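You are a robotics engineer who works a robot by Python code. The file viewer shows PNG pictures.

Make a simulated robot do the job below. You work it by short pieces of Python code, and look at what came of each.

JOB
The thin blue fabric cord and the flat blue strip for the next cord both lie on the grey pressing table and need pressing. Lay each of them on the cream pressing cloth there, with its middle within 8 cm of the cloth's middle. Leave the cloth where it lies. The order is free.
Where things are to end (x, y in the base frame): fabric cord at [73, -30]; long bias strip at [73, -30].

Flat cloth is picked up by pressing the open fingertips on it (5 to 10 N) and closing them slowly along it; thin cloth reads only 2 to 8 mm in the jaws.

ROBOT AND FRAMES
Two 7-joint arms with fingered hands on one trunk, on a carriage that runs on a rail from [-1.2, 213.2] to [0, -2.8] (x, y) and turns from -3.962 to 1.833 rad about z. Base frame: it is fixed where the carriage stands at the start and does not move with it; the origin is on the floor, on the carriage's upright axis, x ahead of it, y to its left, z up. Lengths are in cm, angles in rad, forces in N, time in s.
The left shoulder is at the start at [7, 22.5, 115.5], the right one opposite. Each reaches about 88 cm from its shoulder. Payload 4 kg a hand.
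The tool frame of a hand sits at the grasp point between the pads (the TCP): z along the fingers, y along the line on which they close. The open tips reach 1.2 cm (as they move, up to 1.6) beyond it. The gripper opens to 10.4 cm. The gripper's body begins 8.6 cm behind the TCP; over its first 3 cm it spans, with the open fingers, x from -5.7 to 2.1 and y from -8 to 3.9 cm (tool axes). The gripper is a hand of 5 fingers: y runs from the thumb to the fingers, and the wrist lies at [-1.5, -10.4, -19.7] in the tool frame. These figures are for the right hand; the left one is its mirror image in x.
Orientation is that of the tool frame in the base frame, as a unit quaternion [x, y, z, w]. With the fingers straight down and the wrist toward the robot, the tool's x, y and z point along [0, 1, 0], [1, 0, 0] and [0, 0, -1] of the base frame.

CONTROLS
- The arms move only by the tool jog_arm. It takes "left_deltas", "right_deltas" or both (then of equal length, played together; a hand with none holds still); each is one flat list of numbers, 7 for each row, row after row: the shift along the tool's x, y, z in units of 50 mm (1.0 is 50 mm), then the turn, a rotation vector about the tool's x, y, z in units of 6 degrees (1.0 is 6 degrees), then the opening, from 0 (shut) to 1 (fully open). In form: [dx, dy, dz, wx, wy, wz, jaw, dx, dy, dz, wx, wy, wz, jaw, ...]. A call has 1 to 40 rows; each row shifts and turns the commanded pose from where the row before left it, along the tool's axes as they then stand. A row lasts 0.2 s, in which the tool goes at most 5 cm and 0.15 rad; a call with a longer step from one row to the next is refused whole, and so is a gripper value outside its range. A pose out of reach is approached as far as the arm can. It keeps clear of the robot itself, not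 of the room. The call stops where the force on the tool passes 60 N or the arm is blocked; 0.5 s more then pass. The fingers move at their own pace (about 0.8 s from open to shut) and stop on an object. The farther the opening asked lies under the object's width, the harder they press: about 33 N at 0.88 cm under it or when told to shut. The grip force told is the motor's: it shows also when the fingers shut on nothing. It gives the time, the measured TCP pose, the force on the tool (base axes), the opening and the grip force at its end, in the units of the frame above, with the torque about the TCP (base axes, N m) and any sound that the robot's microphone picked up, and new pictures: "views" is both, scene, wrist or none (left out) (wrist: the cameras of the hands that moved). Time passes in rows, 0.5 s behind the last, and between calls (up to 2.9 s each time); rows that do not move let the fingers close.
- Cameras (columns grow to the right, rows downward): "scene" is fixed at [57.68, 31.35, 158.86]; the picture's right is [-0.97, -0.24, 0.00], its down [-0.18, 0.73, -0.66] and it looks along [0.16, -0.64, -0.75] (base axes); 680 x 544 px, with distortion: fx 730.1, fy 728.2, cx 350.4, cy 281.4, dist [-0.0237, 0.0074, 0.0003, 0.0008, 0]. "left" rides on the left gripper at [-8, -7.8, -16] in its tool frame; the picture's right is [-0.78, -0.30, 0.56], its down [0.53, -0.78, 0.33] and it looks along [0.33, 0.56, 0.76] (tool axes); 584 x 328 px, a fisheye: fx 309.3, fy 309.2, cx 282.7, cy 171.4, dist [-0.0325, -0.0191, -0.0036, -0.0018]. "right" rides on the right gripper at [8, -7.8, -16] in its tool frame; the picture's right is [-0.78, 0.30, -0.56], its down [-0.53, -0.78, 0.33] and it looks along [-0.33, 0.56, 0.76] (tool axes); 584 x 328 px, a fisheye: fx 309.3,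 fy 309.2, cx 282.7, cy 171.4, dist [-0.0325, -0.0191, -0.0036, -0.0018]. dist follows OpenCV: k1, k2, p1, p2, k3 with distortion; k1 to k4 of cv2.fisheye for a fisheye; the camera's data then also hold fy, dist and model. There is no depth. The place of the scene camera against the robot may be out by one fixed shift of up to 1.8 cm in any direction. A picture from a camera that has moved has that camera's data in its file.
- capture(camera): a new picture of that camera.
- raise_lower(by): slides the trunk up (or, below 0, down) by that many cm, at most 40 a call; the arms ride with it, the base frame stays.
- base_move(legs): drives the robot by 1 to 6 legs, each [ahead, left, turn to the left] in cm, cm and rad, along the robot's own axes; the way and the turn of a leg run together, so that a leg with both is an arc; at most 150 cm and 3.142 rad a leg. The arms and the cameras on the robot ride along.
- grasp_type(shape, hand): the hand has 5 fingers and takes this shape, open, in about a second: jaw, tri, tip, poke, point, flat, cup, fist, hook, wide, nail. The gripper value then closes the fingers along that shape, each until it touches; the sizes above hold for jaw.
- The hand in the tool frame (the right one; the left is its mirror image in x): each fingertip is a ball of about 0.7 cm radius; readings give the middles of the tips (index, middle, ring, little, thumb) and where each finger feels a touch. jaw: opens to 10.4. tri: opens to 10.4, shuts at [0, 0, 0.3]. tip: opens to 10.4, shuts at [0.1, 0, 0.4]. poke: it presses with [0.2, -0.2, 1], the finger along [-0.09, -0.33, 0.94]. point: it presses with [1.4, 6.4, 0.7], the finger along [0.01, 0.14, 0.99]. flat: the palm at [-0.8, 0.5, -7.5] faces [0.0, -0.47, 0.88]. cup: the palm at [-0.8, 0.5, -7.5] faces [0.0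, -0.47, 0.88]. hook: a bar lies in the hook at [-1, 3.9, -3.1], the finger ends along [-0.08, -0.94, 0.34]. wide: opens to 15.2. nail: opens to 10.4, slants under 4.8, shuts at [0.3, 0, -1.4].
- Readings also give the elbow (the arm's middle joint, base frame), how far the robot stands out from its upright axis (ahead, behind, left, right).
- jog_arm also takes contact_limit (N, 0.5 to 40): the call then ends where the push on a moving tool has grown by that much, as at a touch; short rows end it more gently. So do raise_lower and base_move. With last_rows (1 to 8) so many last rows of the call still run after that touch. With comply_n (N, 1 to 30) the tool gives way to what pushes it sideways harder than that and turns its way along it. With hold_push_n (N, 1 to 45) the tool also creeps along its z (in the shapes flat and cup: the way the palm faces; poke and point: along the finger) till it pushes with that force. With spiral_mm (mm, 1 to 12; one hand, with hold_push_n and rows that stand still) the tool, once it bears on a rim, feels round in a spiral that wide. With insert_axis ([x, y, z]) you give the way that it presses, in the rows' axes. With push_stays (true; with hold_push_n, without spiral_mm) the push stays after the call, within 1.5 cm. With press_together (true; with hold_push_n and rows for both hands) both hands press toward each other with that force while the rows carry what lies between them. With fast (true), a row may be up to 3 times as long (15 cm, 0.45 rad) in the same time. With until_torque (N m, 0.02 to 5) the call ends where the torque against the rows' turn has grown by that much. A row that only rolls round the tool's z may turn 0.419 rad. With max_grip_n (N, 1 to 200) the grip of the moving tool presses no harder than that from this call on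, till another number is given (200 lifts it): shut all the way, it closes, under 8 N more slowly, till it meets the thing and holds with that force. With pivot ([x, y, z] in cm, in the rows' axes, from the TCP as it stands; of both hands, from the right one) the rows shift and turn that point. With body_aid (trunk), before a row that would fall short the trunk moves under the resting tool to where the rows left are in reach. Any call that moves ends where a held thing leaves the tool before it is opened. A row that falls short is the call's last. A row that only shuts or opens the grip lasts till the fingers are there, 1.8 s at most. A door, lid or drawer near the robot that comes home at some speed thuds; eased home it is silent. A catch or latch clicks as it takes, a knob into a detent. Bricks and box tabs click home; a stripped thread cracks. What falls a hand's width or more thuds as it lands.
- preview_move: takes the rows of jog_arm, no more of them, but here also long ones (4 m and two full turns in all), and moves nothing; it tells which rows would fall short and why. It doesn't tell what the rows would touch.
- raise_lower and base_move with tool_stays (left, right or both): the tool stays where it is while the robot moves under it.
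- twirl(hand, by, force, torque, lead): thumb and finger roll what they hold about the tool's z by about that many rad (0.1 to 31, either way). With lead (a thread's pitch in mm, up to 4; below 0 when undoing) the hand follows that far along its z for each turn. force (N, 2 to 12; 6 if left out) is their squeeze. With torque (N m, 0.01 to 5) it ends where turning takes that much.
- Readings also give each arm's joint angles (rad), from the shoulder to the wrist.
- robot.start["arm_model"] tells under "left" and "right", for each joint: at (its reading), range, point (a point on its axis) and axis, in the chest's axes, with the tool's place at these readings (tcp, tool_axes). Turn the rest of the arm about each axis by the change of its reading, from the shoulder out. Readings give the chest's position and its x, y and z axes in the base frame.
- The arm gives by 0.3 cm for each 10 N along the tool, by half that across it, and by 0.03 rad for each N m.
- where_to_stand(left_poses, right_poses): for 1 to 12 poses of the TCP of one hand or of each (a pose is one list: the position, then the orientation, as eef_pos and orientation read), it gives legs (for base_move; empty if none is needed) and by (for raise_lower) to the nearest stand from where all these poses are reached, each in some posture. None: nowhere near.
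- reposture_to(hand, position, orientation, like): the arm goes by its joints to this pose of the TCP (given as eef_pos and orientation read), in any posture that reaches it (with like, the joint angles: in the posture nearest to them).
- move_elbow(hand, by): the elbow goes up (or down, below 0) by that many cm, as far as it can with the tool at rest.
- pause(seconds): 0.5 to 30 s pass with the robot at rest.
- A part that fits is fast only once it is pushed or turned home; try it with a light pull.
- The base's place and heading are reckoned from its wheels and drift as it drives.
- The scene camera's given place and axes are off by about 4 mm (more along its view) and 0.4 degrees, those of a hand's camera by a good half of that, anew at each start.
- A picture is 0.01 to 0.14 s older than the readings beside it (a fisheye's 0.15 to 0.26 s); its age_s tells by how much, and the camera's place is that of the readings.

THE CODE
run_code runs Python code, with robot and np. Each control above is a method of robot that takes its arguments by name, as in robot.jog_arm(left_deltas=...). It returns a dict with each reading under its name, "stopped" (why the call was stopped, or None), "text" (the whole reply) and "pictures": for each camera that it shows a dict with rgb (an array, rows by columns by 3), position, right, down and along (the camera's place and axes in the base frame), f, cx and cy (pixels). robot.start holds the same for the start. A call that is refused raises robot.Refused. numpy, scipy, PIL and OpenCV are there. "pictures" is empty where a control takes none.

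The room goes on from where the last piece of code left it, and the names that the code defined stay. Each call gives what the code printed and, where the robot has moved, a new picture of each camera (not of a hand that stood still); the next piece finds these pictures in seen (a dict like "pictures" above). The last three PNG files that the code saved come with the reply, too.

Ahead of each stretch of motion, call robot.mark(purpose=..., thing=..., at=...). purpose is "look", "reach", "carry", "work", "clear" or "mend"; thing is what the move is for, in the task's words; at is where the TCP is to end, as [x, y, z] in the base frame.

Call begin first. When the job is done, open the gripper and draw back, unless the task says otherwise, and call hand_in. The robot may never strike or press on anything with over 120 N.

Request:
begin()

```text
The code runs in /workdir/runs/start0.
time: 0.0
left_eef_pos: [51.07, 10.73, 101.5]
left_orientation: [0.707, 0.708, 0.0, 0.0]
left_wrist_force: [-0.5, 0.3, -0.4]
left_ft_torque: [0.02, -0.02, -0.02]
left_width: 10.35
left_grip_force: 0.1
left_shape: jaw
left_fingertips: [[-0.6, 5.82, 0.34], [1.17, 5.93, 0.42], [2.76, 6.0, -0.01], [4.37, 5.71, -1.85], [0.04, -5.92, 0.22]]
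left_joint angles: [1.656, 0.719, -1.475, 2.124, 1.068, -1.553, 1.391]
left_elbow: [33.79, 43.14, 118.19]
right_eef_pos: [47.32, -39.4, 98.39]
right_orientation: [0.707, 0.707, 0.0, 0.0]
right_wrist_force: [1.0, -0.2, 0.6]
right_ft_torque: [0.0, -0.02, -0.03]
right_width: 10.36
right_grip_force: 0.0
right_shape: jaw
right_fingertips: [[0.65, 5.72, 0.3], [-1.09, 5.91, 0.39], [-2.74, 5.92, -0.05], [-4.32, 5.73, -1.86], [-0.05, -5.82, 0.16]]
right_joint angles: [0.686, 1.571, -0.599, 2.142, -1.897, 1.108, -2.492]
right_elbow: [8.9, -56.42, 115.67]
trunk travel left (down, up): [-65.0, 29.0]
robot x, y, heading: [-0.08, -0.37, -0.001]
stands out: [58.7, 22.8, 235.2, 63.1]
chest position: [0.01, -0.03, 115.62]
chest axes: [[1.0, 0.0, 0.0], [0.0, 1.0, 0.0], [0.0, 0.0, 1.0]]
at 0 s; pictures: scene, right, left
```

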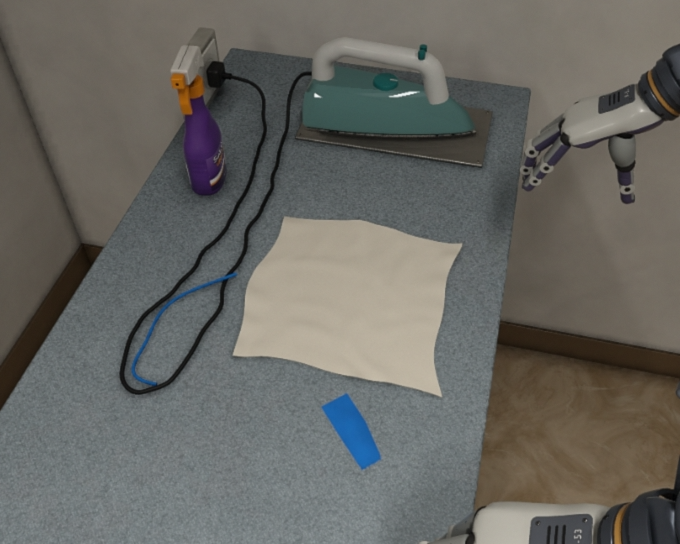

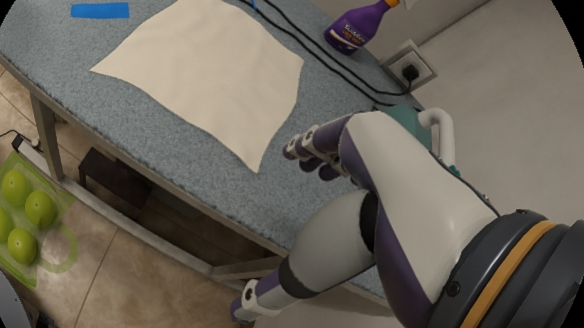

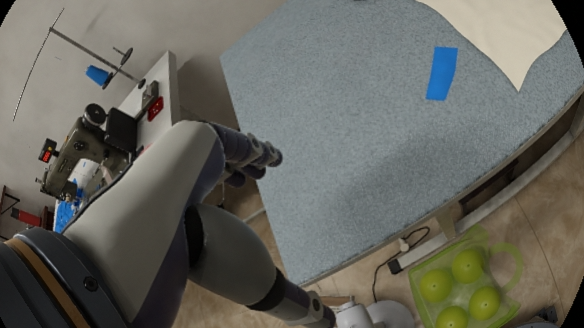

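```python
import cv2, json
from PIL import Image
print(robot.start.keys())
P=robot.start['pictures']
for k,v in P.items():
    print(k,{a:(b if a!='rgb' else b.shape) for a,b in v.items()})
print(robot.start['arm_model'])
def crop(im,x0,y0,x1,y1,s,name):
    c=im[y0:y1,x0:x1]
    c=cv2.resize(c,None,fx=s,fy=s,interpolation=cv2.INTER_CUBIC)
    Image.fromarray(c).save(name)
crop(P['scene']['rgb'],100,240,280,410,6,'a.png')
crop(P['scene']['rgb'],210,190,490,490,3,'b.png')
crop(P['right']['rgb'],0,0,450,200,3,'c.png')
```

```text
dict_keys(['stopped', 'text', 'time', 'left_eef_pos', 'left_orientation', 'left_wrist_force', 'left_ft_torque', 'left_width', 'left_grip_force', 'left_shape', 'left_fingertips', 'left_joint angles', 'left_elbow', 'right_eef_pos', 'right_orientation', 'right_wrist_force', 'right_ft_torque', 'right_width', 'right_grip_force', 'right_shape', 'right_fingertips', 'right_joint angles', 'right_elbow', 'trunk travel left (down, up)', 'robot x, y, heading', 'stands out', 'chest position', 'chest axes', 'pictures', 'arm_model'])
scene {'position': array([ 57.68,  31.35, 158.86]), 'right': array([-0.9702, -0.2425,  0.    ]), 'down': array([-0.1827,  0.7311, -0.6574]), 'along': array([ 0.1594, -0.6378, -0.7536]), 'f': 730.1, 'cx': 350.4, 'cy': 281.4, 'fy': 728.2, 'dist': array([-0.0237,  0.0074,  0.0003,  0.0008,  0.    ]), 'model': 'radial', 'age_s': 0.039, 'rgb': (544, 680, 3)}
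right {'position': array([ 39.52, -31.28, 114.38]), 'right': array([ 0.2958, -0.7754,  0.5579]), 'down': array([-0.7765, -0.5354, -0.3324]), 'along': array([ 0.5564, -0.3349, -0.7604]), 'f': 309.3, 'cx': 282.7, 'cy': 171.4, 'fy': 309.2, 'dist': array([-0.0325, -0.0191, -0.0036, -0.0018]), 'model': 'fisheye', 'age_s': 0.203, 'rgb': (328, 584, 3)}
left {'position': array([ 43.27,   2.66, 117.56]), 'right': array([-0.2954, -0.7767, -0.5563]), 'down': array([-0.7778,  0.5336, -0.3321]), 'along': array([ 0.5548,  0.3346, -0.7618]), 'f': 309.3, 'cx': 282.7, 'cy': 171.4, 'fy': 309.2, 'dist': array([-0.0325, -0.0191, -0.0036, -0.0018]), 'model': 'fisheye', 'age_s': 0.182, 'rgb': (328, 584, 3)}
{'left': {'at': [1.65579, 0.7196, -1.4748, 2.12459, 1.06901, -1.55387, 1.39033], 'range': [[-1.15192, 2.96706], [-0.40143, 2.56563], [-2.56563, 2.56563], [0.03491, 2.51327], [-2.86234, 2.86234], [-2.00713, 2.00713], [-3.00197, 3.00197]], 'point': [[7.0, 15.5, 0.0], [7.0, 22.5, 0.0], [14.64, 29.22, 0.65], [33.77, 43.41, 2.47], [37.31, 33.68, 3.71], [40.68, 12.28, 5.78], [43.99, 12.28, 1.38]], 'axis': [[0.0, -1.0, 0.0], [-0.0848, 0.0, 0.9964], [-0.7493, -0.6591, -0.0638], [0.1474, -0.072, -0.9865], [-0.1549, 0.9834, -0.0949], [-0.7856, -0.1809, -0.5917], [-0.6016, -0.0004, 0.7988]], 'slides': [False, False, False, False, False, False, False], 'tcp': [51.12, 10.78, -13.95], 'tool_axes': [[-0.0014, 1.0, -0.0006], [1.0, 0.0014, -0.0003], [-0.0002, -0.0006, -1.0]]}, 'right': {'at': [0.68644, 1.57097, -0.59935, 2.14204, -1.89682, 1.10863, -2.49303], 'range': [[-1.15192, 2.96706], [-0.40143, 2.56563], [-2.56563, 2.56563], [0.03491, 2.51327], [-2.86234, 2.86234], [-2.00713, 2.00713], [-3.00197, 3.00197]], 'point': [[7.0, -15.5, 0.0], [7.0, -22.5, 0.0], [7.0, -32.7, 0.0], [8.99, -56.5, 0.18], [18.65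, -52.65, 1.02], [36.88, -40.88, 2.61], [40.19, -40.88, -1.78]], 'axis': [[0.0, -1.0, 0.0], [-0.7735, 0.0, -0.6338], [-0.0001, -1.0, 0.0001], [-0.087, 0.0001, 0.9962], [0.8381, 0.5406, 0.0731], [-0.4824, 0.7969, -0.3636], [0.6018, -0.0001, -0.7987]], 'slides': [False, False, False, False, False, False, False], 'tcp': [47.33, -39.39, -17.12], 'tool_axes': [[0.0001, 1.0, -0.0001], [1.0, -0.0001, 0.0], [0.0, -0.0001, -1.0]]}}
at 0 s; pictures: a.png, b.png, c.png
```

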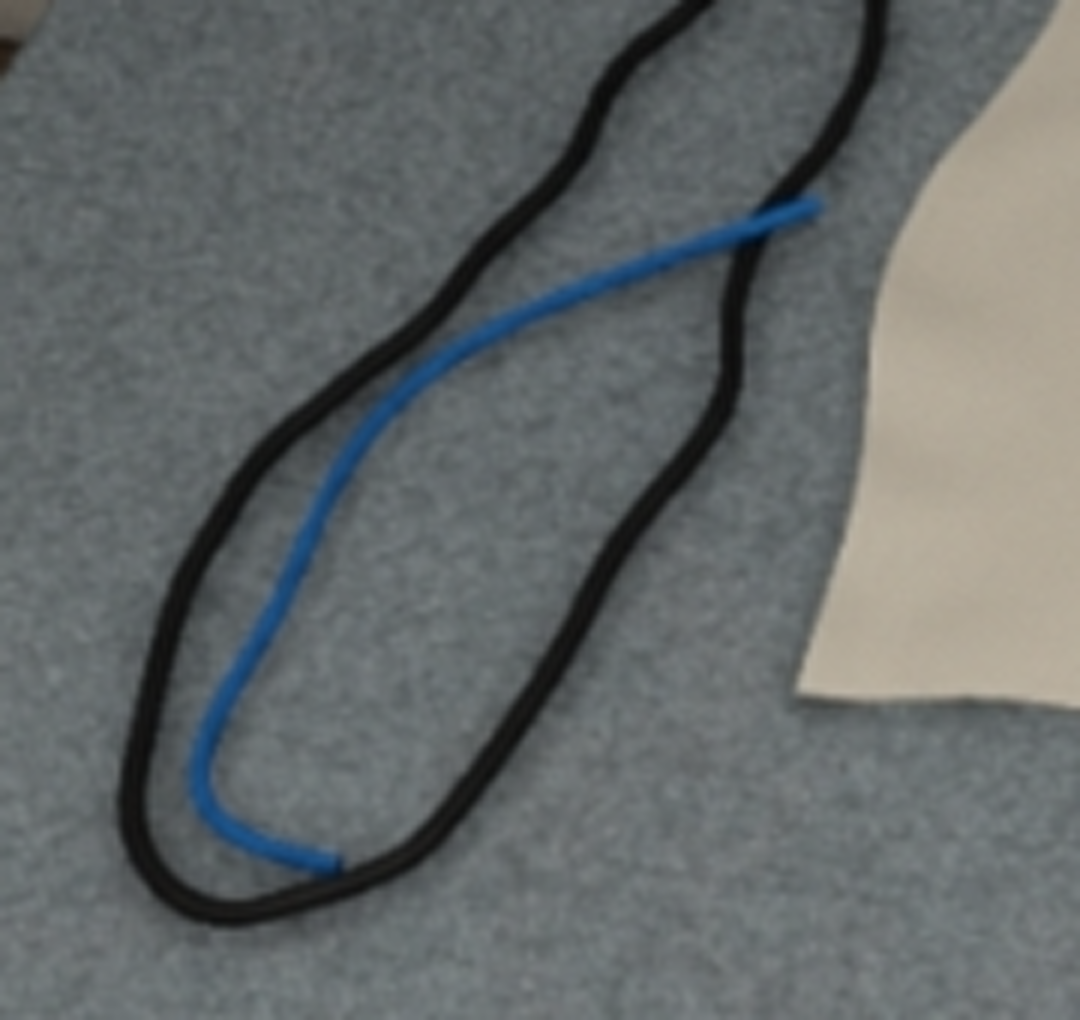

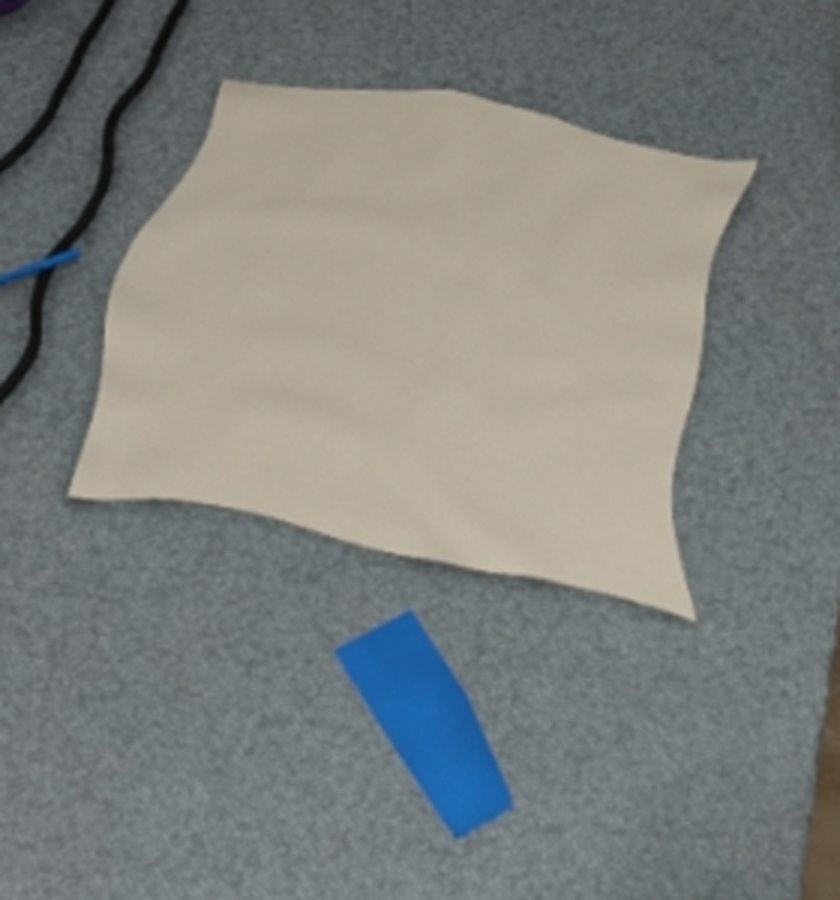

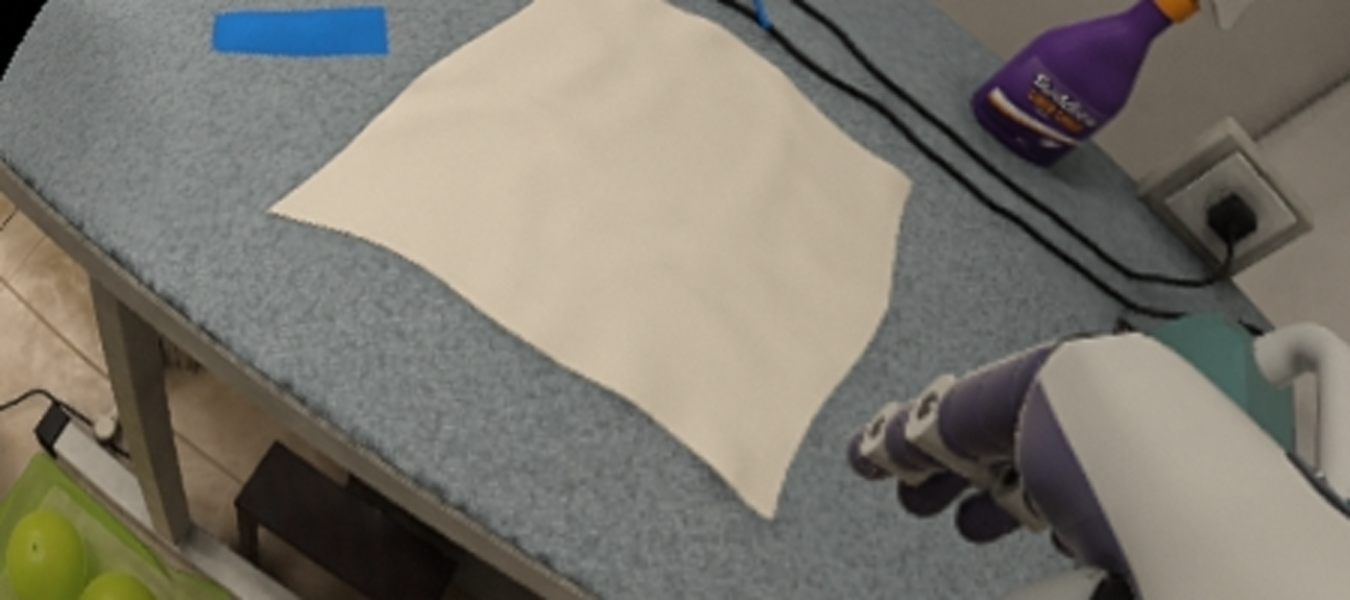

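```python
from scipy.spatial.transform import Rotation as Rot
def Kof(c): return np.array([[c['f'],0,c['cx']],[0,c['fy'],c['cy']],[0,0,1.]])
def Rof(c):
    M=np.array([c['right'],c['down'],c['along']]).T
    u,s,vt=np.linalg.svd(M); return u@vt
def ray(c,u,v):
    p=np.array([[[u,v]]],float)
    if c['model']=='fisheye': q=cv2.fisheye.undistortPoints(p,Kof(c),np.array(c['dist'],float))
    else: q=cv2.undistortPoints(p,Kof(c),np.array(c['dist'],float))
    d=Rof(c)@np.array([q[0,0,0],q[0,0,1],1.]); return np.array(c['position'],float),d/np.linalg.norm(d)
def onz(c,u,v,z):
    o,d=ray(c,u,v); return o+d*(z-o[2])/d[2]
def proj(c,X):
    X=np.atleast_2d(np.array(X,float)); Y=(X-c['position'])@Rof(c)
    if c['model']=='fisheye': q,_=cv2.fisheye.projectPoints(Y.reshape(-1,1,3),np.zeros(3),np.zeros(3),Kof(c),np.array(c['dist'],float))
    else: q,_=cv2.projectPoints(Y.reshape(-1,1,3),np.zeros(3),np.zeros(3),Kof(c),np.array(c['dist'],float))
    return q.reshape(-1,2)
def tri(rs):
    A=np.zeros((3,3));b=np.zeros(3)
    for o,d in rs:
        M=np.eye(3)-np.outer(d,d);A+=M;b+=M@o
    X=np.linalg.solve(A,b)
    return X,[float(np.linalg.norm((np.eye(3)-np.outer(d,d))@(X-o))) for o,d in rs]
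S,L,R=P['scene'],P['left'],P['right']
crop(L['rgb'],400,0,584,120,6,'a.png')
crop(R['rgb'],50,0,200,100,7,'b.png')
pts={'cl near-left':[(S,441.3,396.3),(R,89.5,70),(L,519,92)],
'cl near-right':[(S,462,243),(R,257,173)],
'cl far-right':[(S,284,216.5),(R,303.5,60.5)],
'cordend':[(S,236.5,274),(R,254.5,8.5)],
's1':[(S,321.5,406.5),(R,128,2),(L,434,46.5)],
's2':[(S,347,393.5),(R,129,17.5),(L,457,47.5)],
's3':[(S,381,458),(R,71,17),(L,445,100)],
's4':[(S,362.5,469.5),(R,71.5,4.5),(L,426,99.5)]}
for k,v in pts.items():
    X,e=tri([ray(*a) for a in v]); print(k,X.round(2),np.round(e,2))
    if len(v)==3:
        X,e=tri([ray(*a) for a in v[1:]]); print('   hands only',X.round(2),np.round(e,2))
```

```text
cl near-left [ 58.39 -16.82  82.99] [0.63 0.18 0.74]
   hands only [ 58.55 -16.54  82.38] [0.36 0.36]
cl near-right [ 59.49 -41.75  84.58] [0.54 0.54]
cl far-right [ 85.89 -41.66  83.37] [0.74 0.74]
cordend [ 88.47 -28.64  84.17] [0.66 0.66]
s1 [ 72.07 -11.99  82.83] [0.66 0.   0.66]
   hands only [ 72.44 -11.66  82.19] [0.21 0.21]
s2 [ 69.55 -14.56  82.81] [0.63 0.04 0.59]
   hands only [ 69.81 -14.27  82.25] [0.17 0.17]
s3 [63.74 -7.32 82.74] [0.49 0.09 0.57]
   hands only [63.98 -7.   82.19] [0.22 0.22]
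s4 [65.42 -5.29 82.94] [0.53 0.16 0.66]
   hands only [65.71 -4.91 82.33] [0.3 0.3]
at 0 s; pictures: a.png, b.png
```

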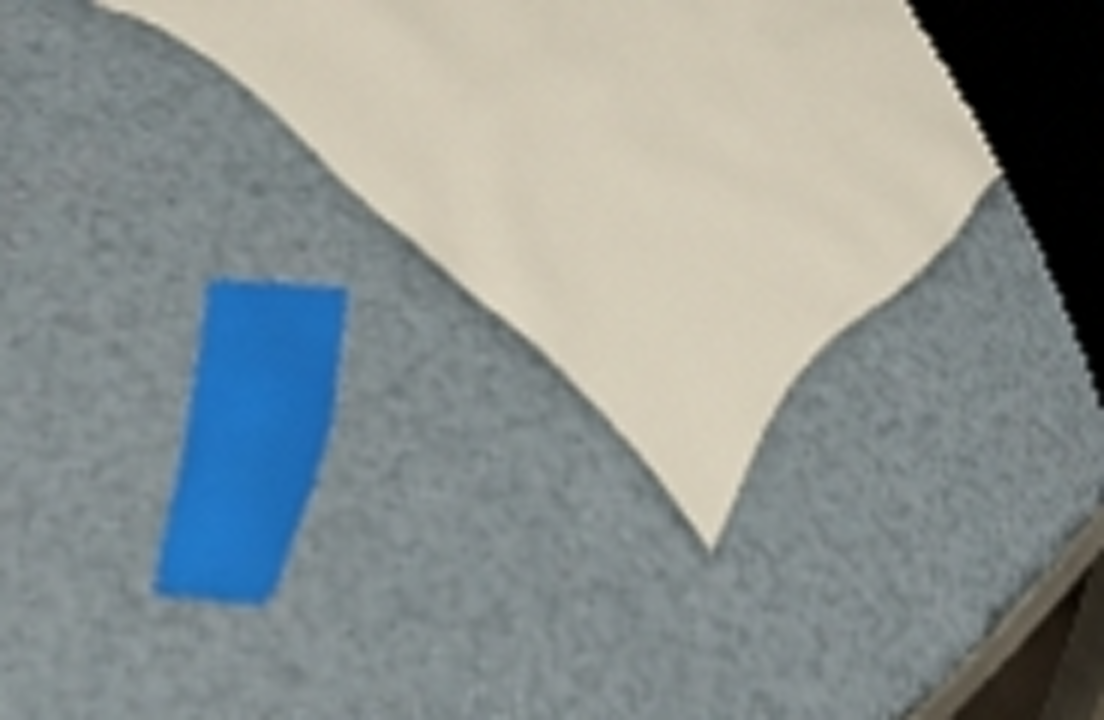

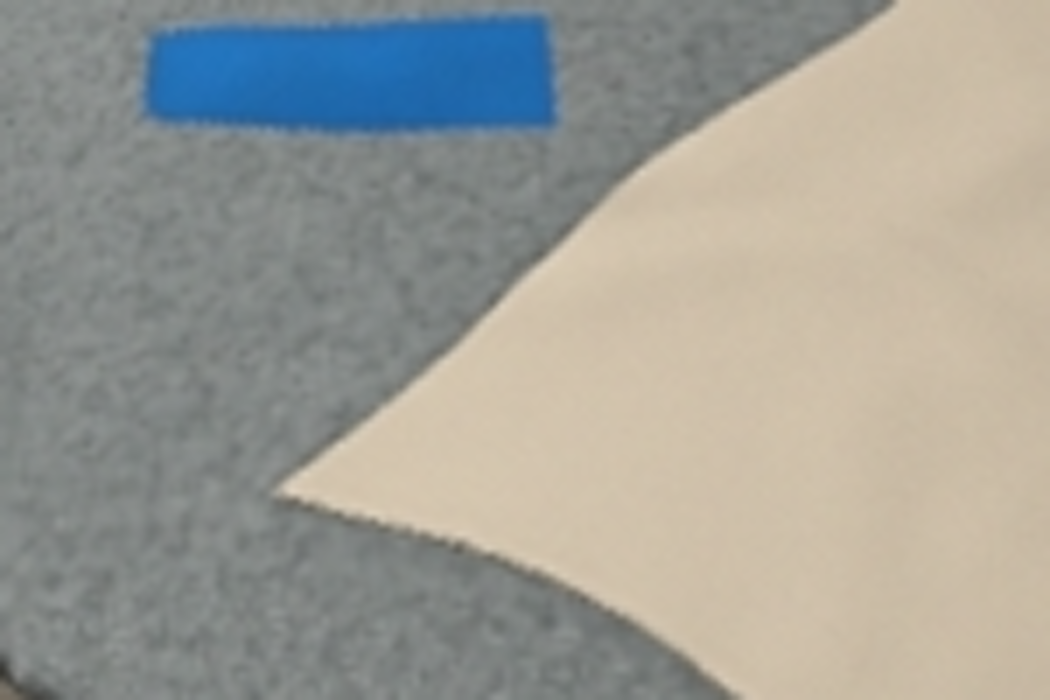

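```python
from scipy.optimize import least_squares
def res(p):
    Sc=dict(S); Sc['position']=S['position']+p[:3]
    out=[]
    for k,v in pts.items():
        rs=[ray(Sc if a[0] is S else a[0],a[1],a[2]) for a in v]
        X,e=tri(rs)
        for o,d in rs: out+=list((np.eye(3)-np.outer(d,d))@(X-o))
        out.append((X[2]-(p[3]+(0.8 if k=='cordend' else 0.2 if k.startswith('cl') else 0)))*0.5)
    out+=list(p[:3]*0.08)
    return np.array(out)
r=least_squares(res,[0,0,0,82.2]); print(r.x, np.abs(r.fun).max())
shift=r.x[:3]
def fixS(c):
    c=dict(c); c['position']=np.array(c['position'])+shift; return c
Sc=fixS(S)
for k,v in pts.items():
    X,e=tri([ray(Sc if a[0] is S else a[0],a[1],a[2]) for a in v]); print(k,X.round(2),np.round(e,2))
def top(c,z,x0,x1,y0,y1,s=15,name=None,marks=[],grid=5):
    # picture: up = +x, left = +y
    xs=np.arange(x1,x0,-1/s); ys=np.arange(y1,y0,-1/s)
    X,Y=np.meshgrid(xs,ys,indexing='ij')
    q=proj(c,np.stack([X.ravel(),Y.ravel(),np.full(X.size,z)],1)).reshape(X.shape+(2,)).astype(np.float32)
    im=cv2.remap(c['rgb'],q[...,0],q[...,1],cv2.INTER_CUBIC)
    im=np.ascontiguousarray(im)
    if grid:
        ov=im.copy()
        for x in range(int(np.ceil(x0/grid)*grid),int(x1)+1,grid):
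            r_=int((x1-x)*s); cv2.line(ov,(0,r_),(im.shape[1],r_),(255,255,0),1); cv2.putText(im,str(x),(2,r_-2),0,0.45,(255,255,0),1)
        for y in range(int(np.ceil(y0/grid)*grid),int(y1)+1,grid):
            c_=int((y1-y)*s); cv2.line(ov,(c_,0),(c_,im.shape[0]),(255,255,0),1); cv2.putText(im,str(y),(c_+2,12),0,0.45,(255,255,0),1)
        im=cv2.addWeighted(im,0.75,ov,0.25,0)
    for m in marks:
        cv2.circle(im,(int((y1-m[1])*s),int((x1-m[0])*s)),int((m[2] if len(m)>2 else 0.2)*s),(255,0,0),1)
    if name: Image.fromarray(im).save(name)
    return im
top(Sc,82.4,48,110,-70,10,13,'a.png',[(73,-30,8)]);
top(Sc,82.6,82,104,-35,-2,30,'b.png');
```

```text
[ 0.24845119  0.2336184  -1.94300852 82.32284453] 0.37979198347711074
cl near-left [ 58.66 -16.54  82.27] [0.11 0.31 0.41]
cl near-right [ 60.07 -41.91  82.88] [0.01 0.01]
cl far-right [ 86.21 -41.35  82.45] [0.01 0.01]
cordend [ 88.73 -28.22  83.38] [0. 0.]
s1 [ 72.32 -11.67  82.29] [0.06 0.23 0.2 ]
s2 [ 69.81 -14.25  82.22] [0.04 0.19 0.16]
s3 [64.01 -6.97 82.13] [0.03 0.23 0.22]
s4 [65.69 -4.93 82.36] [0.02 0.29 0.3 ]
at 0 s; pictures: a.png, b.png
```

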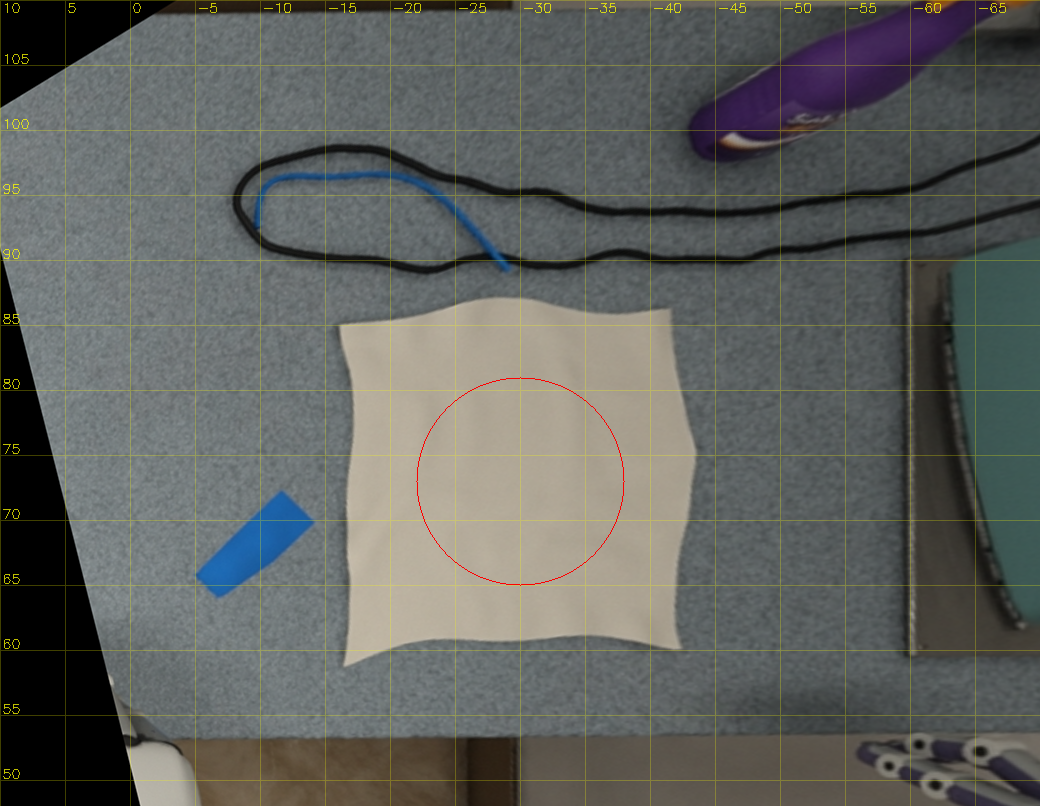

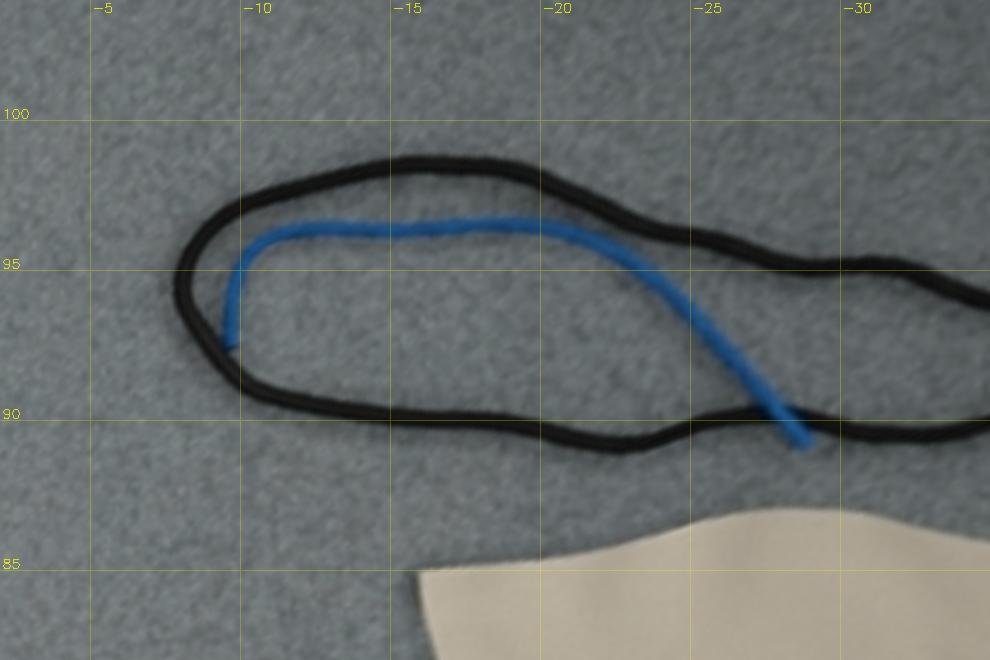

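```python
def Ryaw(deg,ty=0,tx=0):
    p=np.radians(deg); y=np.array([np.cos(p),np.sin(p),0]); z=np.array([0,0,-1.]); x=np.cross(y,z)
    return np.array([x,y,z]).T@Rot.from_rotvec([0,np.radians(ty),0]).as_matrix()@Rot.from_rotvec([np.radians(tx),0,0]).as_matrix()
def pose(p,Rm): return [float(a) for a in p]+[float(a) for a in Rot.from_matrix(Rm).as_quat()]
for ty in (0,10,20):
    ps=[pose([92.8,-25.5,83.2],Ryaw(-48,ty)),pose([92.8,-25.5,92],Ryaw(-48,ty)),pose([86,-24,104],Ryaw(-48,ty)),pose([70,-36,85],Ryaw(-48,ty)),pose([68,-9.5,83.2],Ryaw(-48))]
    print(ty, Ryaw(-48,ty)@np.array([-1.5,-10.4,-19.7]))
    try:
        w=robot.where_to_stand(right_poses=ps); print({k:v for k,v in w.items() if k!='pictures'})
    except Exception as e: print(e)
```

```text
0 [-8.07367554  6.72501028 19.7       ]
{'stopped': None, 'text': 'legs: None\nby: None', 'legs': None, 'by': None}
10 [-10.59894166   4.45125046  19.14024047]
{'stopped': None, 'text': 'legs: [[0.02, -2.85, 0.0], [0.0, 0.0, 1.047]]\nby: 0.0', 'legs': [[0.02, -2.85, 0.0], [0.0, 0.0, 1.047]], 'by': 0.0}
20 [-13.01360871   2.27707447  17.99891441]
{'stopped': None, 'text': 'legs: [[0.02, -2.85, 0.0], [0.0, 0.0, 1.047]]\nby: 0.0', 'legs': [[0.02, -2.85, 0.0], [0.0, 0.0, 1.047]], 'by': 0.0}
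at 0 s; pictures: scene
```

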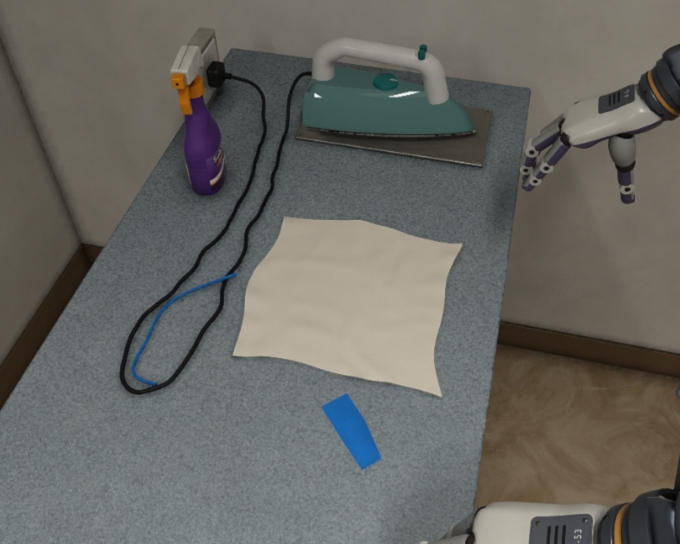

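```python
AM=robot.start['arm_model']
def fk(hand,q):
    m=AM[hand]; T=np.eye(4); out=[]
    for i in range(7):
        a=np.array(m['axis'][i]); a=a/np.linalg.norm(a); p=np.array(m['point'][i])
        out.append((T@np.r_[p,1])[:3])
        Rm=Rot.from_rotvec(a*(q[i]-m['at'][i])).as_matrix()
        Ti=np.eye(4); Ti[:3,:3]=Rm; Ti[:3,3]=p-Rm@p; T=T@Ti
    return (T@np.r_[m['tcp'],1])[:3],T[:3,:3]@np.array(m['tool_axes']).T,out
def Rz(t): return Rot.from_rotvec([0,0,t]).as_matrix()
def ik(hand,p,Rm,th,chest,q0,wq=0.02):
    m=AM[hand]; lo,hi=np.array(m['range']).T
    pc=Rz(th).T@(np.array(p)-chest); Rc=Rz(th).T@Rm
    def f(q):
        a,b,_=fk(hand,q)
        return np.r_[a-pc,30*Rot.from_matrix(b@Rc.T).as_rotvec(),wq*(q-q0)]
    r=least_squares(f,np.clip(q0,lo+0.051,hi-0.051),bounds=(lo+0.05,hi-0.05))
    return r.x,np.linalg.norm(r.fun[:6]),Rz(th)@fk(hand,r.x)[2][3]+chest
q0=np.array(AM['right']['at'])
for th in (0.8,1.0):
  for cz in (115.6,107):
    for ty in (0,10):
        chest=np.array([0,-0.4,cz]); q=q0.copy()
        print('th',th,'cz',cz,'ty',ty)
        for p,Rm in [([47.3,-39.4,98.4+cz-115.6],Ryaw(0)),([70,-32,98],Ryaw(-24,ty/2)),([92.8,-25.5,92],Ryaw(-48,ty)),([92.8,-25.5,83.2],Ryaw(-48,ty)),([88,-24,104],Ryaw(-48,ty)),([70,-36,85],Ryaw(-48,ty)),([68,-9.5,83.2],Ryaw(-48))]:
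            q,e,el=ik('right',p,Rm,th,chest,q); print('  ',p,q.round(2),round(e,2),el.round(0))
```

```text
th 0.8 cz 115.6 ty 0
   [47.3, -39.4, 98.4] [ 2.31  2.52 -1.29  2.15 -1.96  1.96 -2.95] 7.06 [ 23. -40.  98.]
   [70, -32, 98] [ 2.37  2.17 -1.83  1.85 -2.38  1.63 -2.41] 0.0 [ 34. -40. 103.]
   [92.8, -25.5, 92] [ 1.59  1.2  -1.82  0.6  -1.97  1.15 -1.95] 0.0 [ 53. -23. 115.]
   [92.8, -25.5, 83.2] [ 1.32  1.1  -1.78  0.42 -1.84  0.97 -1.94] 0.0 [ 54. -20. 111.]
   [88, -24, 104] [ 1.81  1.38 -1.59  1.01 -2.25  1.55 -1.94] 0.0 [ 50. -28. 118.]
   [70, -36, 85] [ 1.73  2.05 -1.97  1.72 -2.35  1.24 -1.61] 0.0 [ 34. -42. 113.]
   [68, -9.5, 83.2] [ 1.62  1.46 -2.02  1.9  -2.25  1.56 -0.93] 0.0 [ 49. -30. 115.]
th 0.8 cz 115.6 ty 10
   [47.3, -39.4, 98.4] [ 2.31  2.52 -1.29  2.15 -1.96  1.96 -2.95] 7.06 [ 23. -40.  98.]
   [70, -32, 98] [ 2.42  2.21 -1.82  1.85 -2.35  1.6  -2.42] 0.0 [ 33. -39. 101.]
   [92.8, -25.5, 92] [ 1.71  1.34 -1.96  0.82 -1.96  1.02 -1.78] 0.0 [ 51. -27. 116.]
   [92.8, -25.5, 83.2] [ 1.44  1.26 -1.99  0.7  -1.82  0.81 -1.7 ] 0.0 [ 52. -25. 113.]
   [88, -24, 104] [ 1.89  1.5  -1.67  1.16 -2.21  1.44 -1.81] 0.0 [ 48. -31. 117.]
   [70, -36, 85] [ 1.83  2.17 -2.    1.77 -2.4   1.12 -1.59] 0.0 [ 30. -43. 110.]
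   [68, -9.5, 83.2] [ 1.68  1.45 -2.08  1.9  -2.24  1.55 -0.92] 0.0 [ 49. -30. 115.]
th 0.8 cz 107 ty 0
   [47.3, -39.4, 89.80000000000001] [ 2.31  2.52 -1.29  2.15 -1.96  1.96 -2.95] 7.06 [ 23. -40.  90.]
   [70, -32, 98] [ 2.26  2.02 -1.59  1.8  -2.27  1.77 -2.43] 0.0 [ 37. -40.  99.]
   [92.8, -25.5, 92] [ 1.73  1.2  -1.66  0.59 -2.15  1.32 -2.07] 0.0 [ 53. -23. 109.]
   [92.8, -25.5, 83.2] [ 1.51  1.21 -1.67  0.6  -2.05  1.17 -1.96] 0.0 [ 53. -23. 106.]
   [88, -24, 104] [ 2.    1.28 -1.57  0.87 -2.35  1.67 -2.1 ] 0.0 [ 51. -26. 112.]
   [70, -36, 85] [ 1.95  2.1  -1.81  1.77 -2.36  1.53 -1.85] 0.0 [ 33. -42. 101.]
   [68, -9.5, 83.2] [ 1.79  1.52 -1.93  1.97 -2.18  1.76 -1.08] 0.0 [ 48. -32. 107.]
th 0.8 cz 107 ty 10
   [47.3, -39.4, 89.80000000000001] [ 2.31  2.52 -1.29  2.15 -1.96  1.96 -2.95] 7.06 [ 23. -40.  90.]
   [70, -32, 98] [ 2.3   2.06 -1.59  1.8  -2.24  1.74 -2.42] 0.0 [ 36. -40.  98.]
   [92.8, -25.5, 92] [ 1.81  1.35 -1.75  0.82 -2.1   1.23 -1.91] 0.0 [ 51. -27. 109.]
   [92.8, -25.5, 83.2] [ 1.6   1.35 -1.81  0.82 -2.    1.03 -1.78] 0.0 [ 51. -27. 107.]
   [88, -24, 104] [ 2.05  1.4  -1.61  1.04 -2.28  1.59 -1.97] 0.0 [ 50. -29. 110.]
   [70, -36, 85] [ 2.01  2.21 -1.8   1.83 -2.36  1.41 -1.82] 0.0 [ 30. -43.  99.]
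   [68, -9.5, 83.2] [ 1.82  1.52 -1.95  1.97 -2.18  1.76 -1.08] 0.0 [ 48. -32. 107.]
th 1.0 cz 115.6 ty 0
   [47.3, -39.4, 98.4] [ 2.15  2.52 -1.13  1.93 -2.01  1.96 -2.95] 13.68 [ 29. -37. 102.]
   [70, -32, 98] [ 2.27  2.4  -1.54  1.83 -2.4   1.64 -2.57] 0.0 [ 34. -35. 100.]
   [92.8, -25.5, 92] [ 1.74  1.53 -1.94  0.71 -2.01  1.14 -1.96] 0.0 [ 53. -22. 115.]
   [92.8, -25.5, 83.2] [ 1.37  1.42 -2.02  0.58 -1.68  0.89 -1.9 ] 0.0 [ 54. -19. 113.]
   [88, -24, 104] [ 1.68  1.68 -1.38  1.08 -2.33  1.57 -2.01] 0.0 [ 50. -27. 116.]
   [70, -36, 85] [ 1.81  2.37 -1.9   1.7  -2.4   1.25 -1.78] 0.0 [ 32. -39. 109.]
   [68, -9.5, 83.2] [ 1.82  1.84 -2.17  1.98 -2.35  1.59 -1.03] 0.0 [ 47. -30. 113.]
th 1.0 cz 115.6 ty 10
   [47.3, -39.4, 98.4] [ 2.15  2.52 -1.13  1.93 -2.01  1.96 -2.95] 13.68 [ 29. -37. 102.]
   [70, -32, 98] [ 2.32  2.42 -1.52  1.82 -2.37  1.62 -2.59] 0.0 [ 33. -35.  99.]
   [92.8, -25.5, 92] [ 2.11  1.68 -2.16  0.89 -2.13  1.08 -1.86] 0.0 [ 51. -26. 114.]
   [92.8, -25.5, 83.2] [ 1.79  1.55 -2.41  0.78 -1.75  0.74 -1.71] 0.0 [ 53. -23. 115.]
   [88, -24, 104] [ 1.98  1.79 -1.59  1.21 -2.34  1.5  -1.94] 0.0 [ 48. -29. 113.]
   [70, -36, 85] [ 2.01  2.52 -1.87  1.74 -2.46  1.19 -1.88] 0.0 [ 28. -38. 104.]
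   [68, -9.5, 83.2] [ 2.05  1.89 -2.32  1.98 -2.41  1.66 -1.09] 0.0 [ 46. -31. 110.]
th 1.0 cz 107 ty 0
   [47.3, -39.4, 89.80000000000001] [ 2.15  2.52 -1.13  1.93 -2.01  1.96 -2.95] 13.68 [ 29. -37.  93.]
   [70, -32, 98] [ 2.15  2.25 -1.32  1.78 -2.31  1.8  -2.58] 0.0 [ 37. -36.  97.]
   [92.8, -25.5, 92] [ 1.8   1.53 -1.6   0.7  -2.26  1.36 -2.11] 0.0 [ 53. -22. 108.]
   [92.8, -25.5, 83.2] [ 1.57  1.53 -1.77  0.71 -2.02  1.14 -1.96] 0.0 [ 53. -22. 107.]
   [88, -24, 104] [ 2.02  1.56 -1.36  0.95 -2.57  1.74 -2.23] 0.0 [ 52. -23. 108.]
   [70, -36, 85] [ 2.12  2.4  -1.66  1.76 -2.51  1.61 -2.11] 0.0 [ 32. -37.  94.]
   [68, -9.5, 83.2] [ 2.17  1.95 -2.13  2.05 -2.37  1.91 -1.29] 0.0 [ 45. -31. 100.]
th 1.0 cz 107 ty 10
   [47.3, -39.4, 89.80000000000001] [ 2.15  2.52 -1.13  1.93 -2.01  1.96 -2.95] 13.68 [ 29. -37.  93.]
   [70, -32, 98] [ 2.19  2.27 -1.3   1.77 -2.27  1.78 -2.57] 0.0 [ 36. -36.  96.]
   [92.8, -25.5, 92] [ 1.95  1.66 -1.71  0.89 -2.24  1.28 -2.  ] 0.0 [ 51. -26. 106.]
   [92.8, -25.5, 83.2] [ 1.83  1.67 -1.96  0.89 -2.07  1.04 -1.84] 0.0 [ 51. -26. 106.]
   [88, -24, 104] [ 2.13  1.66 -1.44  1.1  -2.49  1.68 -2.12] 0.0 [ 51. -26. 107.]
   [70, -36, 85] [ 2.2   2.49 -1.62  1.79 -2.48  1.52 -2.12] 0.0 [ 30. -36.  92.]
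   [68, -9.5, 83.2] [ 2.2   1.95 -2.15  2.05 -2.38  1.92 -1.3 ] 0.0 [ 45. -31. 100.]
at 0 s; pictures: none, as the robot has not moved
```

```python
robot.mark(purpose="reach",thing="long bias strip",at=[68,-9.5,83.2])
r=robot.grasp_type(shape="tip",hand="right"); print(r['text'])
r=robot.base_move(legs=[[0,0,0.9]]); print(r['text'])
last=r
```

```text
time: 0.9
left_eef_pos: [51.07, 10.73, 101.5]
left_orientation: [0.707, 0.708, 0.0, 0.0]
left_wrist_force: [-0.2, -0.8, 0.4]
left_ft_torque: [0.02, -0.04, 0.04]
left_width: 10.35
left_grip_force: 0.0
left_shape: jaw
left_fingertips: [[-0.6, 5.82, 0.34], [1.17, 5.93, 0.42], [2.76, 6.0, -0.01], [4.37, 5.71, -1.85], [0.04, -5.92, 0.22]]
left_joint angles: [1.656, 0.719, -1.475, 2.124, 1.068, -1.553, 1.391]
left_elbow: [33.79, 43.14, 118.19]
right_eef_pos: [47.31, -39.41, 98.4]
right_orientation: [0.707, 0.707, 0.0, 0.0]
right_wrist_force: [0.8, -0.7, 0.7]
right_ft_torque: [-0.03, 0.03, -0.02]
right_width: 10.34
right_grip_force: 0.0
right_shape: tip
right_fingertips: [[0.11, 5.82, 0.3], [-0.84, -0.47, -4.14], [-2.51, -0.75, -5.12], [-3.65, -0.89, -5.53], [-0.05, -5.82, 0.16]]
right_joint angles: [0.686, 1.571, -0.599, 2.142, -1.897, 1.108, -2.492]
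right_elbow: [8.9, -56.42, 115.67]
trunk travel left (down, up): [-65.0, 29.0]
robot x, y, heading: [-0.08, -0.37, -0.001]
stands out: [58.7, 22.8, 235.2, 63.1]
chest position: [0.01, -0.03, 115.62]
chest axes: [[1.0, 0.0, 0.0], [0.0, 1.0, 0.0], [0.0, 0.0, 1.0]]
time: 3.4
left_eef_pos: [23.77, 46.48, 101.52]
left_orientation: [0.333, 0.943, 0.0, 0.001]
left_wrist_force: [-0.2, -0.2, -0.2]
left_ft_torque: [0.0, -0.02, -0.01]
left_width: 10.35
left_grip_force: 0.1
left_shape: jaw
left_fingertips: [[-0.6, 5.82, 0.34], [1.17, 5.93, 0.42], [2.76, 6.0, -0.01], [4.37, 5.71, -1.85], [0.04, -5.92, 0.22]]
left_joint angles: [1.655, 0.721, -1.475, 2.126, 1.068, -1.553, 1.391]
left_elbow: [-12.45, 53.44, 118.0]
right_eef_pos: [60.33, 11.98, 98.42]
right_orientation: [0.334, 0.943, -0.001, 0.0]
right_wrist_force: [-0.2, -0.1, 0.2]
right_ft_torque: [-0.02, -0.03, 0.01]
right_width: 10.39
right_grip_force: 0.0
right_shape: tip
right_fingertips: [[0.11, 5.8, 0.2], [-0.97, -0.43, -4.73], [-2.47, -0.72, -5.53], [-3.61, -0.75, -6.11], [-0.04, -6.01, 0.16]]
right_joint angles: [0.688, 1.569, -0.599, 2.142, -1.897, 1.112, -2.494]
right_elbow: [49.36, -28.79, 115.75]
trunk travel left (down, up): [-65.0, 29.0]
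robot x, y, heading: [-0.14, 0.08, 0.89]
stands out: [189.9, 27.2, 158.9, 63.1]
chest position: [-0.02, 0.02, 115.62]
chest axes: [[0.6296, 0.7769, -0.0001], [-0.7769, 0.6296, -0.0006], [-0.0004, 0.0005, 1.0]]
at 3 s; pictures: scene, right, left
```

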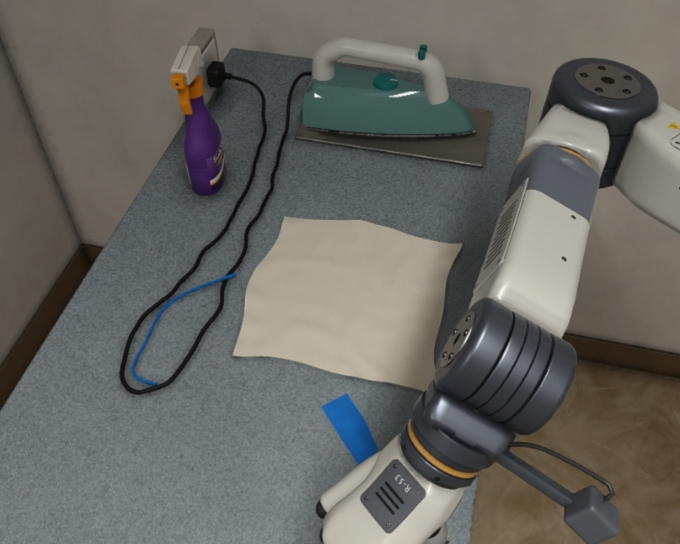

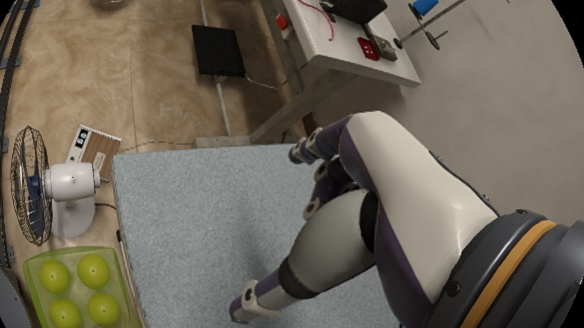

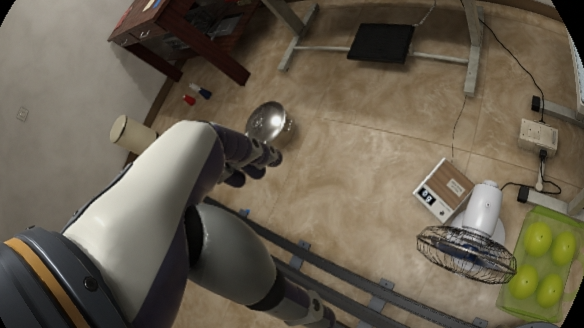

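```python
from scipy.interpolate import PchipInterpolator, CubicSpline
from scipy.spatial.transform import Slerp
def cur(r=None):
    r=r or last
    return np.array(r['right_eef_pos'],float),Rot.from_quat(r['right_orientation']).as_matrix()
def rows_from(p0,R0,seq):
    out=[]; p,Rm=p0,R0
    for (p1,R1,j) in seq:
        d=Rm.T@(np.array(p1)-p)/5; w=Rot.from_matrix(Rm.T@R1).as_rotvec()/np.radians(6)
        out+=[float(a) for a in d]+[float(a) for a in w]+[float(np.clip(j,0,1))]
        p,Rm=np.array(p1,float),R1
    return out
def path(way,j0,vmax=3.5,wmax=0.135,start=None,ease=True):
    # way: list of (p,R,jaw); smooth curve through them, eased at both ends
    p0,R0=start or cur()
    ps=np.array([p0]+[w[0] for w in way],float); Rs=Rot.from_matrix([R0]+[w[1] for w in way]); js=[j0]+[w[2] for w in way]
    seg=[max(np.linalg.norm(ps[i+1]-ps[i])/vmax,(Rs[i].inv()*Rs[i+1]).magnitude()/wmax,1e-3) for i in range(len(way))]
    t=np.r_[0,np.cumsum(seg)]
    cs=PchipInterpolator(t,ps) if len(t)>2 else (lambda s: ps[0]+(ps[1]-ps[0])*s/t[-1])
    sl=Slerp(t,Rs)
    n=int(np.ceil(t[-1]))+(2 if ease else 0)
    while True:
        w=np.ones(n)
        if ease and n>=4: w[0]=w[-1]=0.35; w[1]=w[-2]=0.75
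        s=np.clip(np.cumsum(w)/w.sum()*t[-1],0,t[-1])
        seq=[(cs(a),sl(a).as_matrix(),np.interp(a,t,js)) for a in s]
        rows=np.array(rows_from(p0,R0,seq)).reshape(-1,7)
        if np.linalg.norm(rows[:,:3],axis=1).max()<0.98 and np.linalg.norm(rows[:,3:6],axis=1).max()<1.42: break
        n+=1
    return [float(a) for a in rows.ravel()]
def show(r):
    for k in ['stopped','time','right_eef_pos','right_orientation','right_wrist_force','right_ft_torque','right_width','right_grip_force','right_fingertips','right_joint angles','right_elbow','chest position']:
        print(k,r.get(k))
    known=tuple(r.keys())
    for l in r['text'].split('\n'):
        if not l.split(':')[0] in known: print('>>',l)
    print([k for k in r.keys() if k not in robot.start])
rows=path([([67.0,-6.8,90.5],Ryaw(-36),0.45),([67.9,-9.5,86.5],Ryaw(-48.5),0.40)],1.0)
print(len(rows)//7)
print(robot.preview_move(right_deltas=rows)['text'])
```

```text
15
every row is in reach
right fingertips at the last pose, as now bent (base frame): [[71.9, -13.8, 86.3], [67.0, -9.8, 91.2], [65.6, -10.6, 92.0], [64.7, -11.3, 92.6], [64.0, -5.0, 86.3]]
at 3 s; pictures: scene
```

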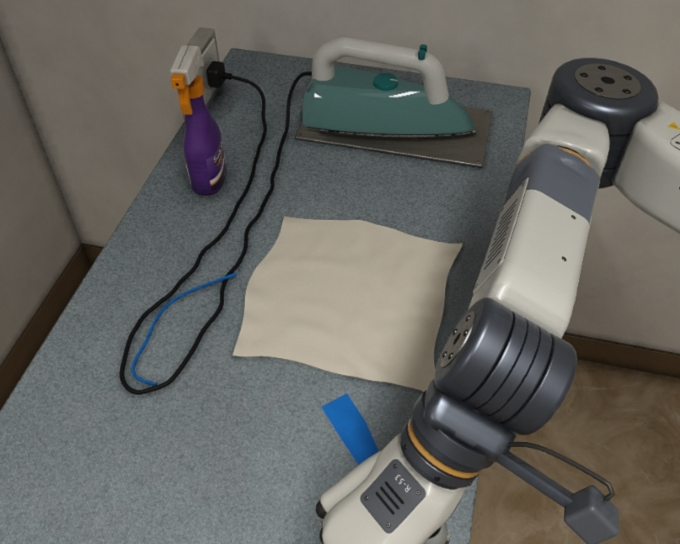

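```python
robot.mark(purpose="reach",thing="long bias strip",at=[67.9,-9.5,83.3])
last=robot.jog_arm(right_deltas=rows,views="both"); show(last)
W1=last['pictures']['right']; S1=last['pictures']['scene']
top(W1,82.3,58,80,-22,0,35,'a.png',[(67.9,-9.5)],grid=2);
```

```text
stopped None
time 7.5
right_eef_pos [67.92, -9.51, 86.49]
right_orientation [0.935, 0.355, 0.0, -0.002]
right_wrist_force [-0.4, -0.4, 0.0]
right_ft_torque [0.01, -0.01, 0.03]
right_width 4.05
right_grip_force 0.1
right_fingertips [[0.07, 2.88, 0.37], [-0.97, -0.43, -4.73], [-2.47, -0.72, -5.53], [-3.59, -0.86, -6.19], [0.07, -2.86, 0.3]]
right_joint angles [0.49, 1.684, -0.86, 1.977, -2.178, 1.546, -0.948]
right_elbow [48.65, -29.89, 118.15]
chest position [0.01, -0.03, 115.62]
["right joints allow a turn about the tool's z of"]
at 8 s; pictures: scene, right, a.png
```

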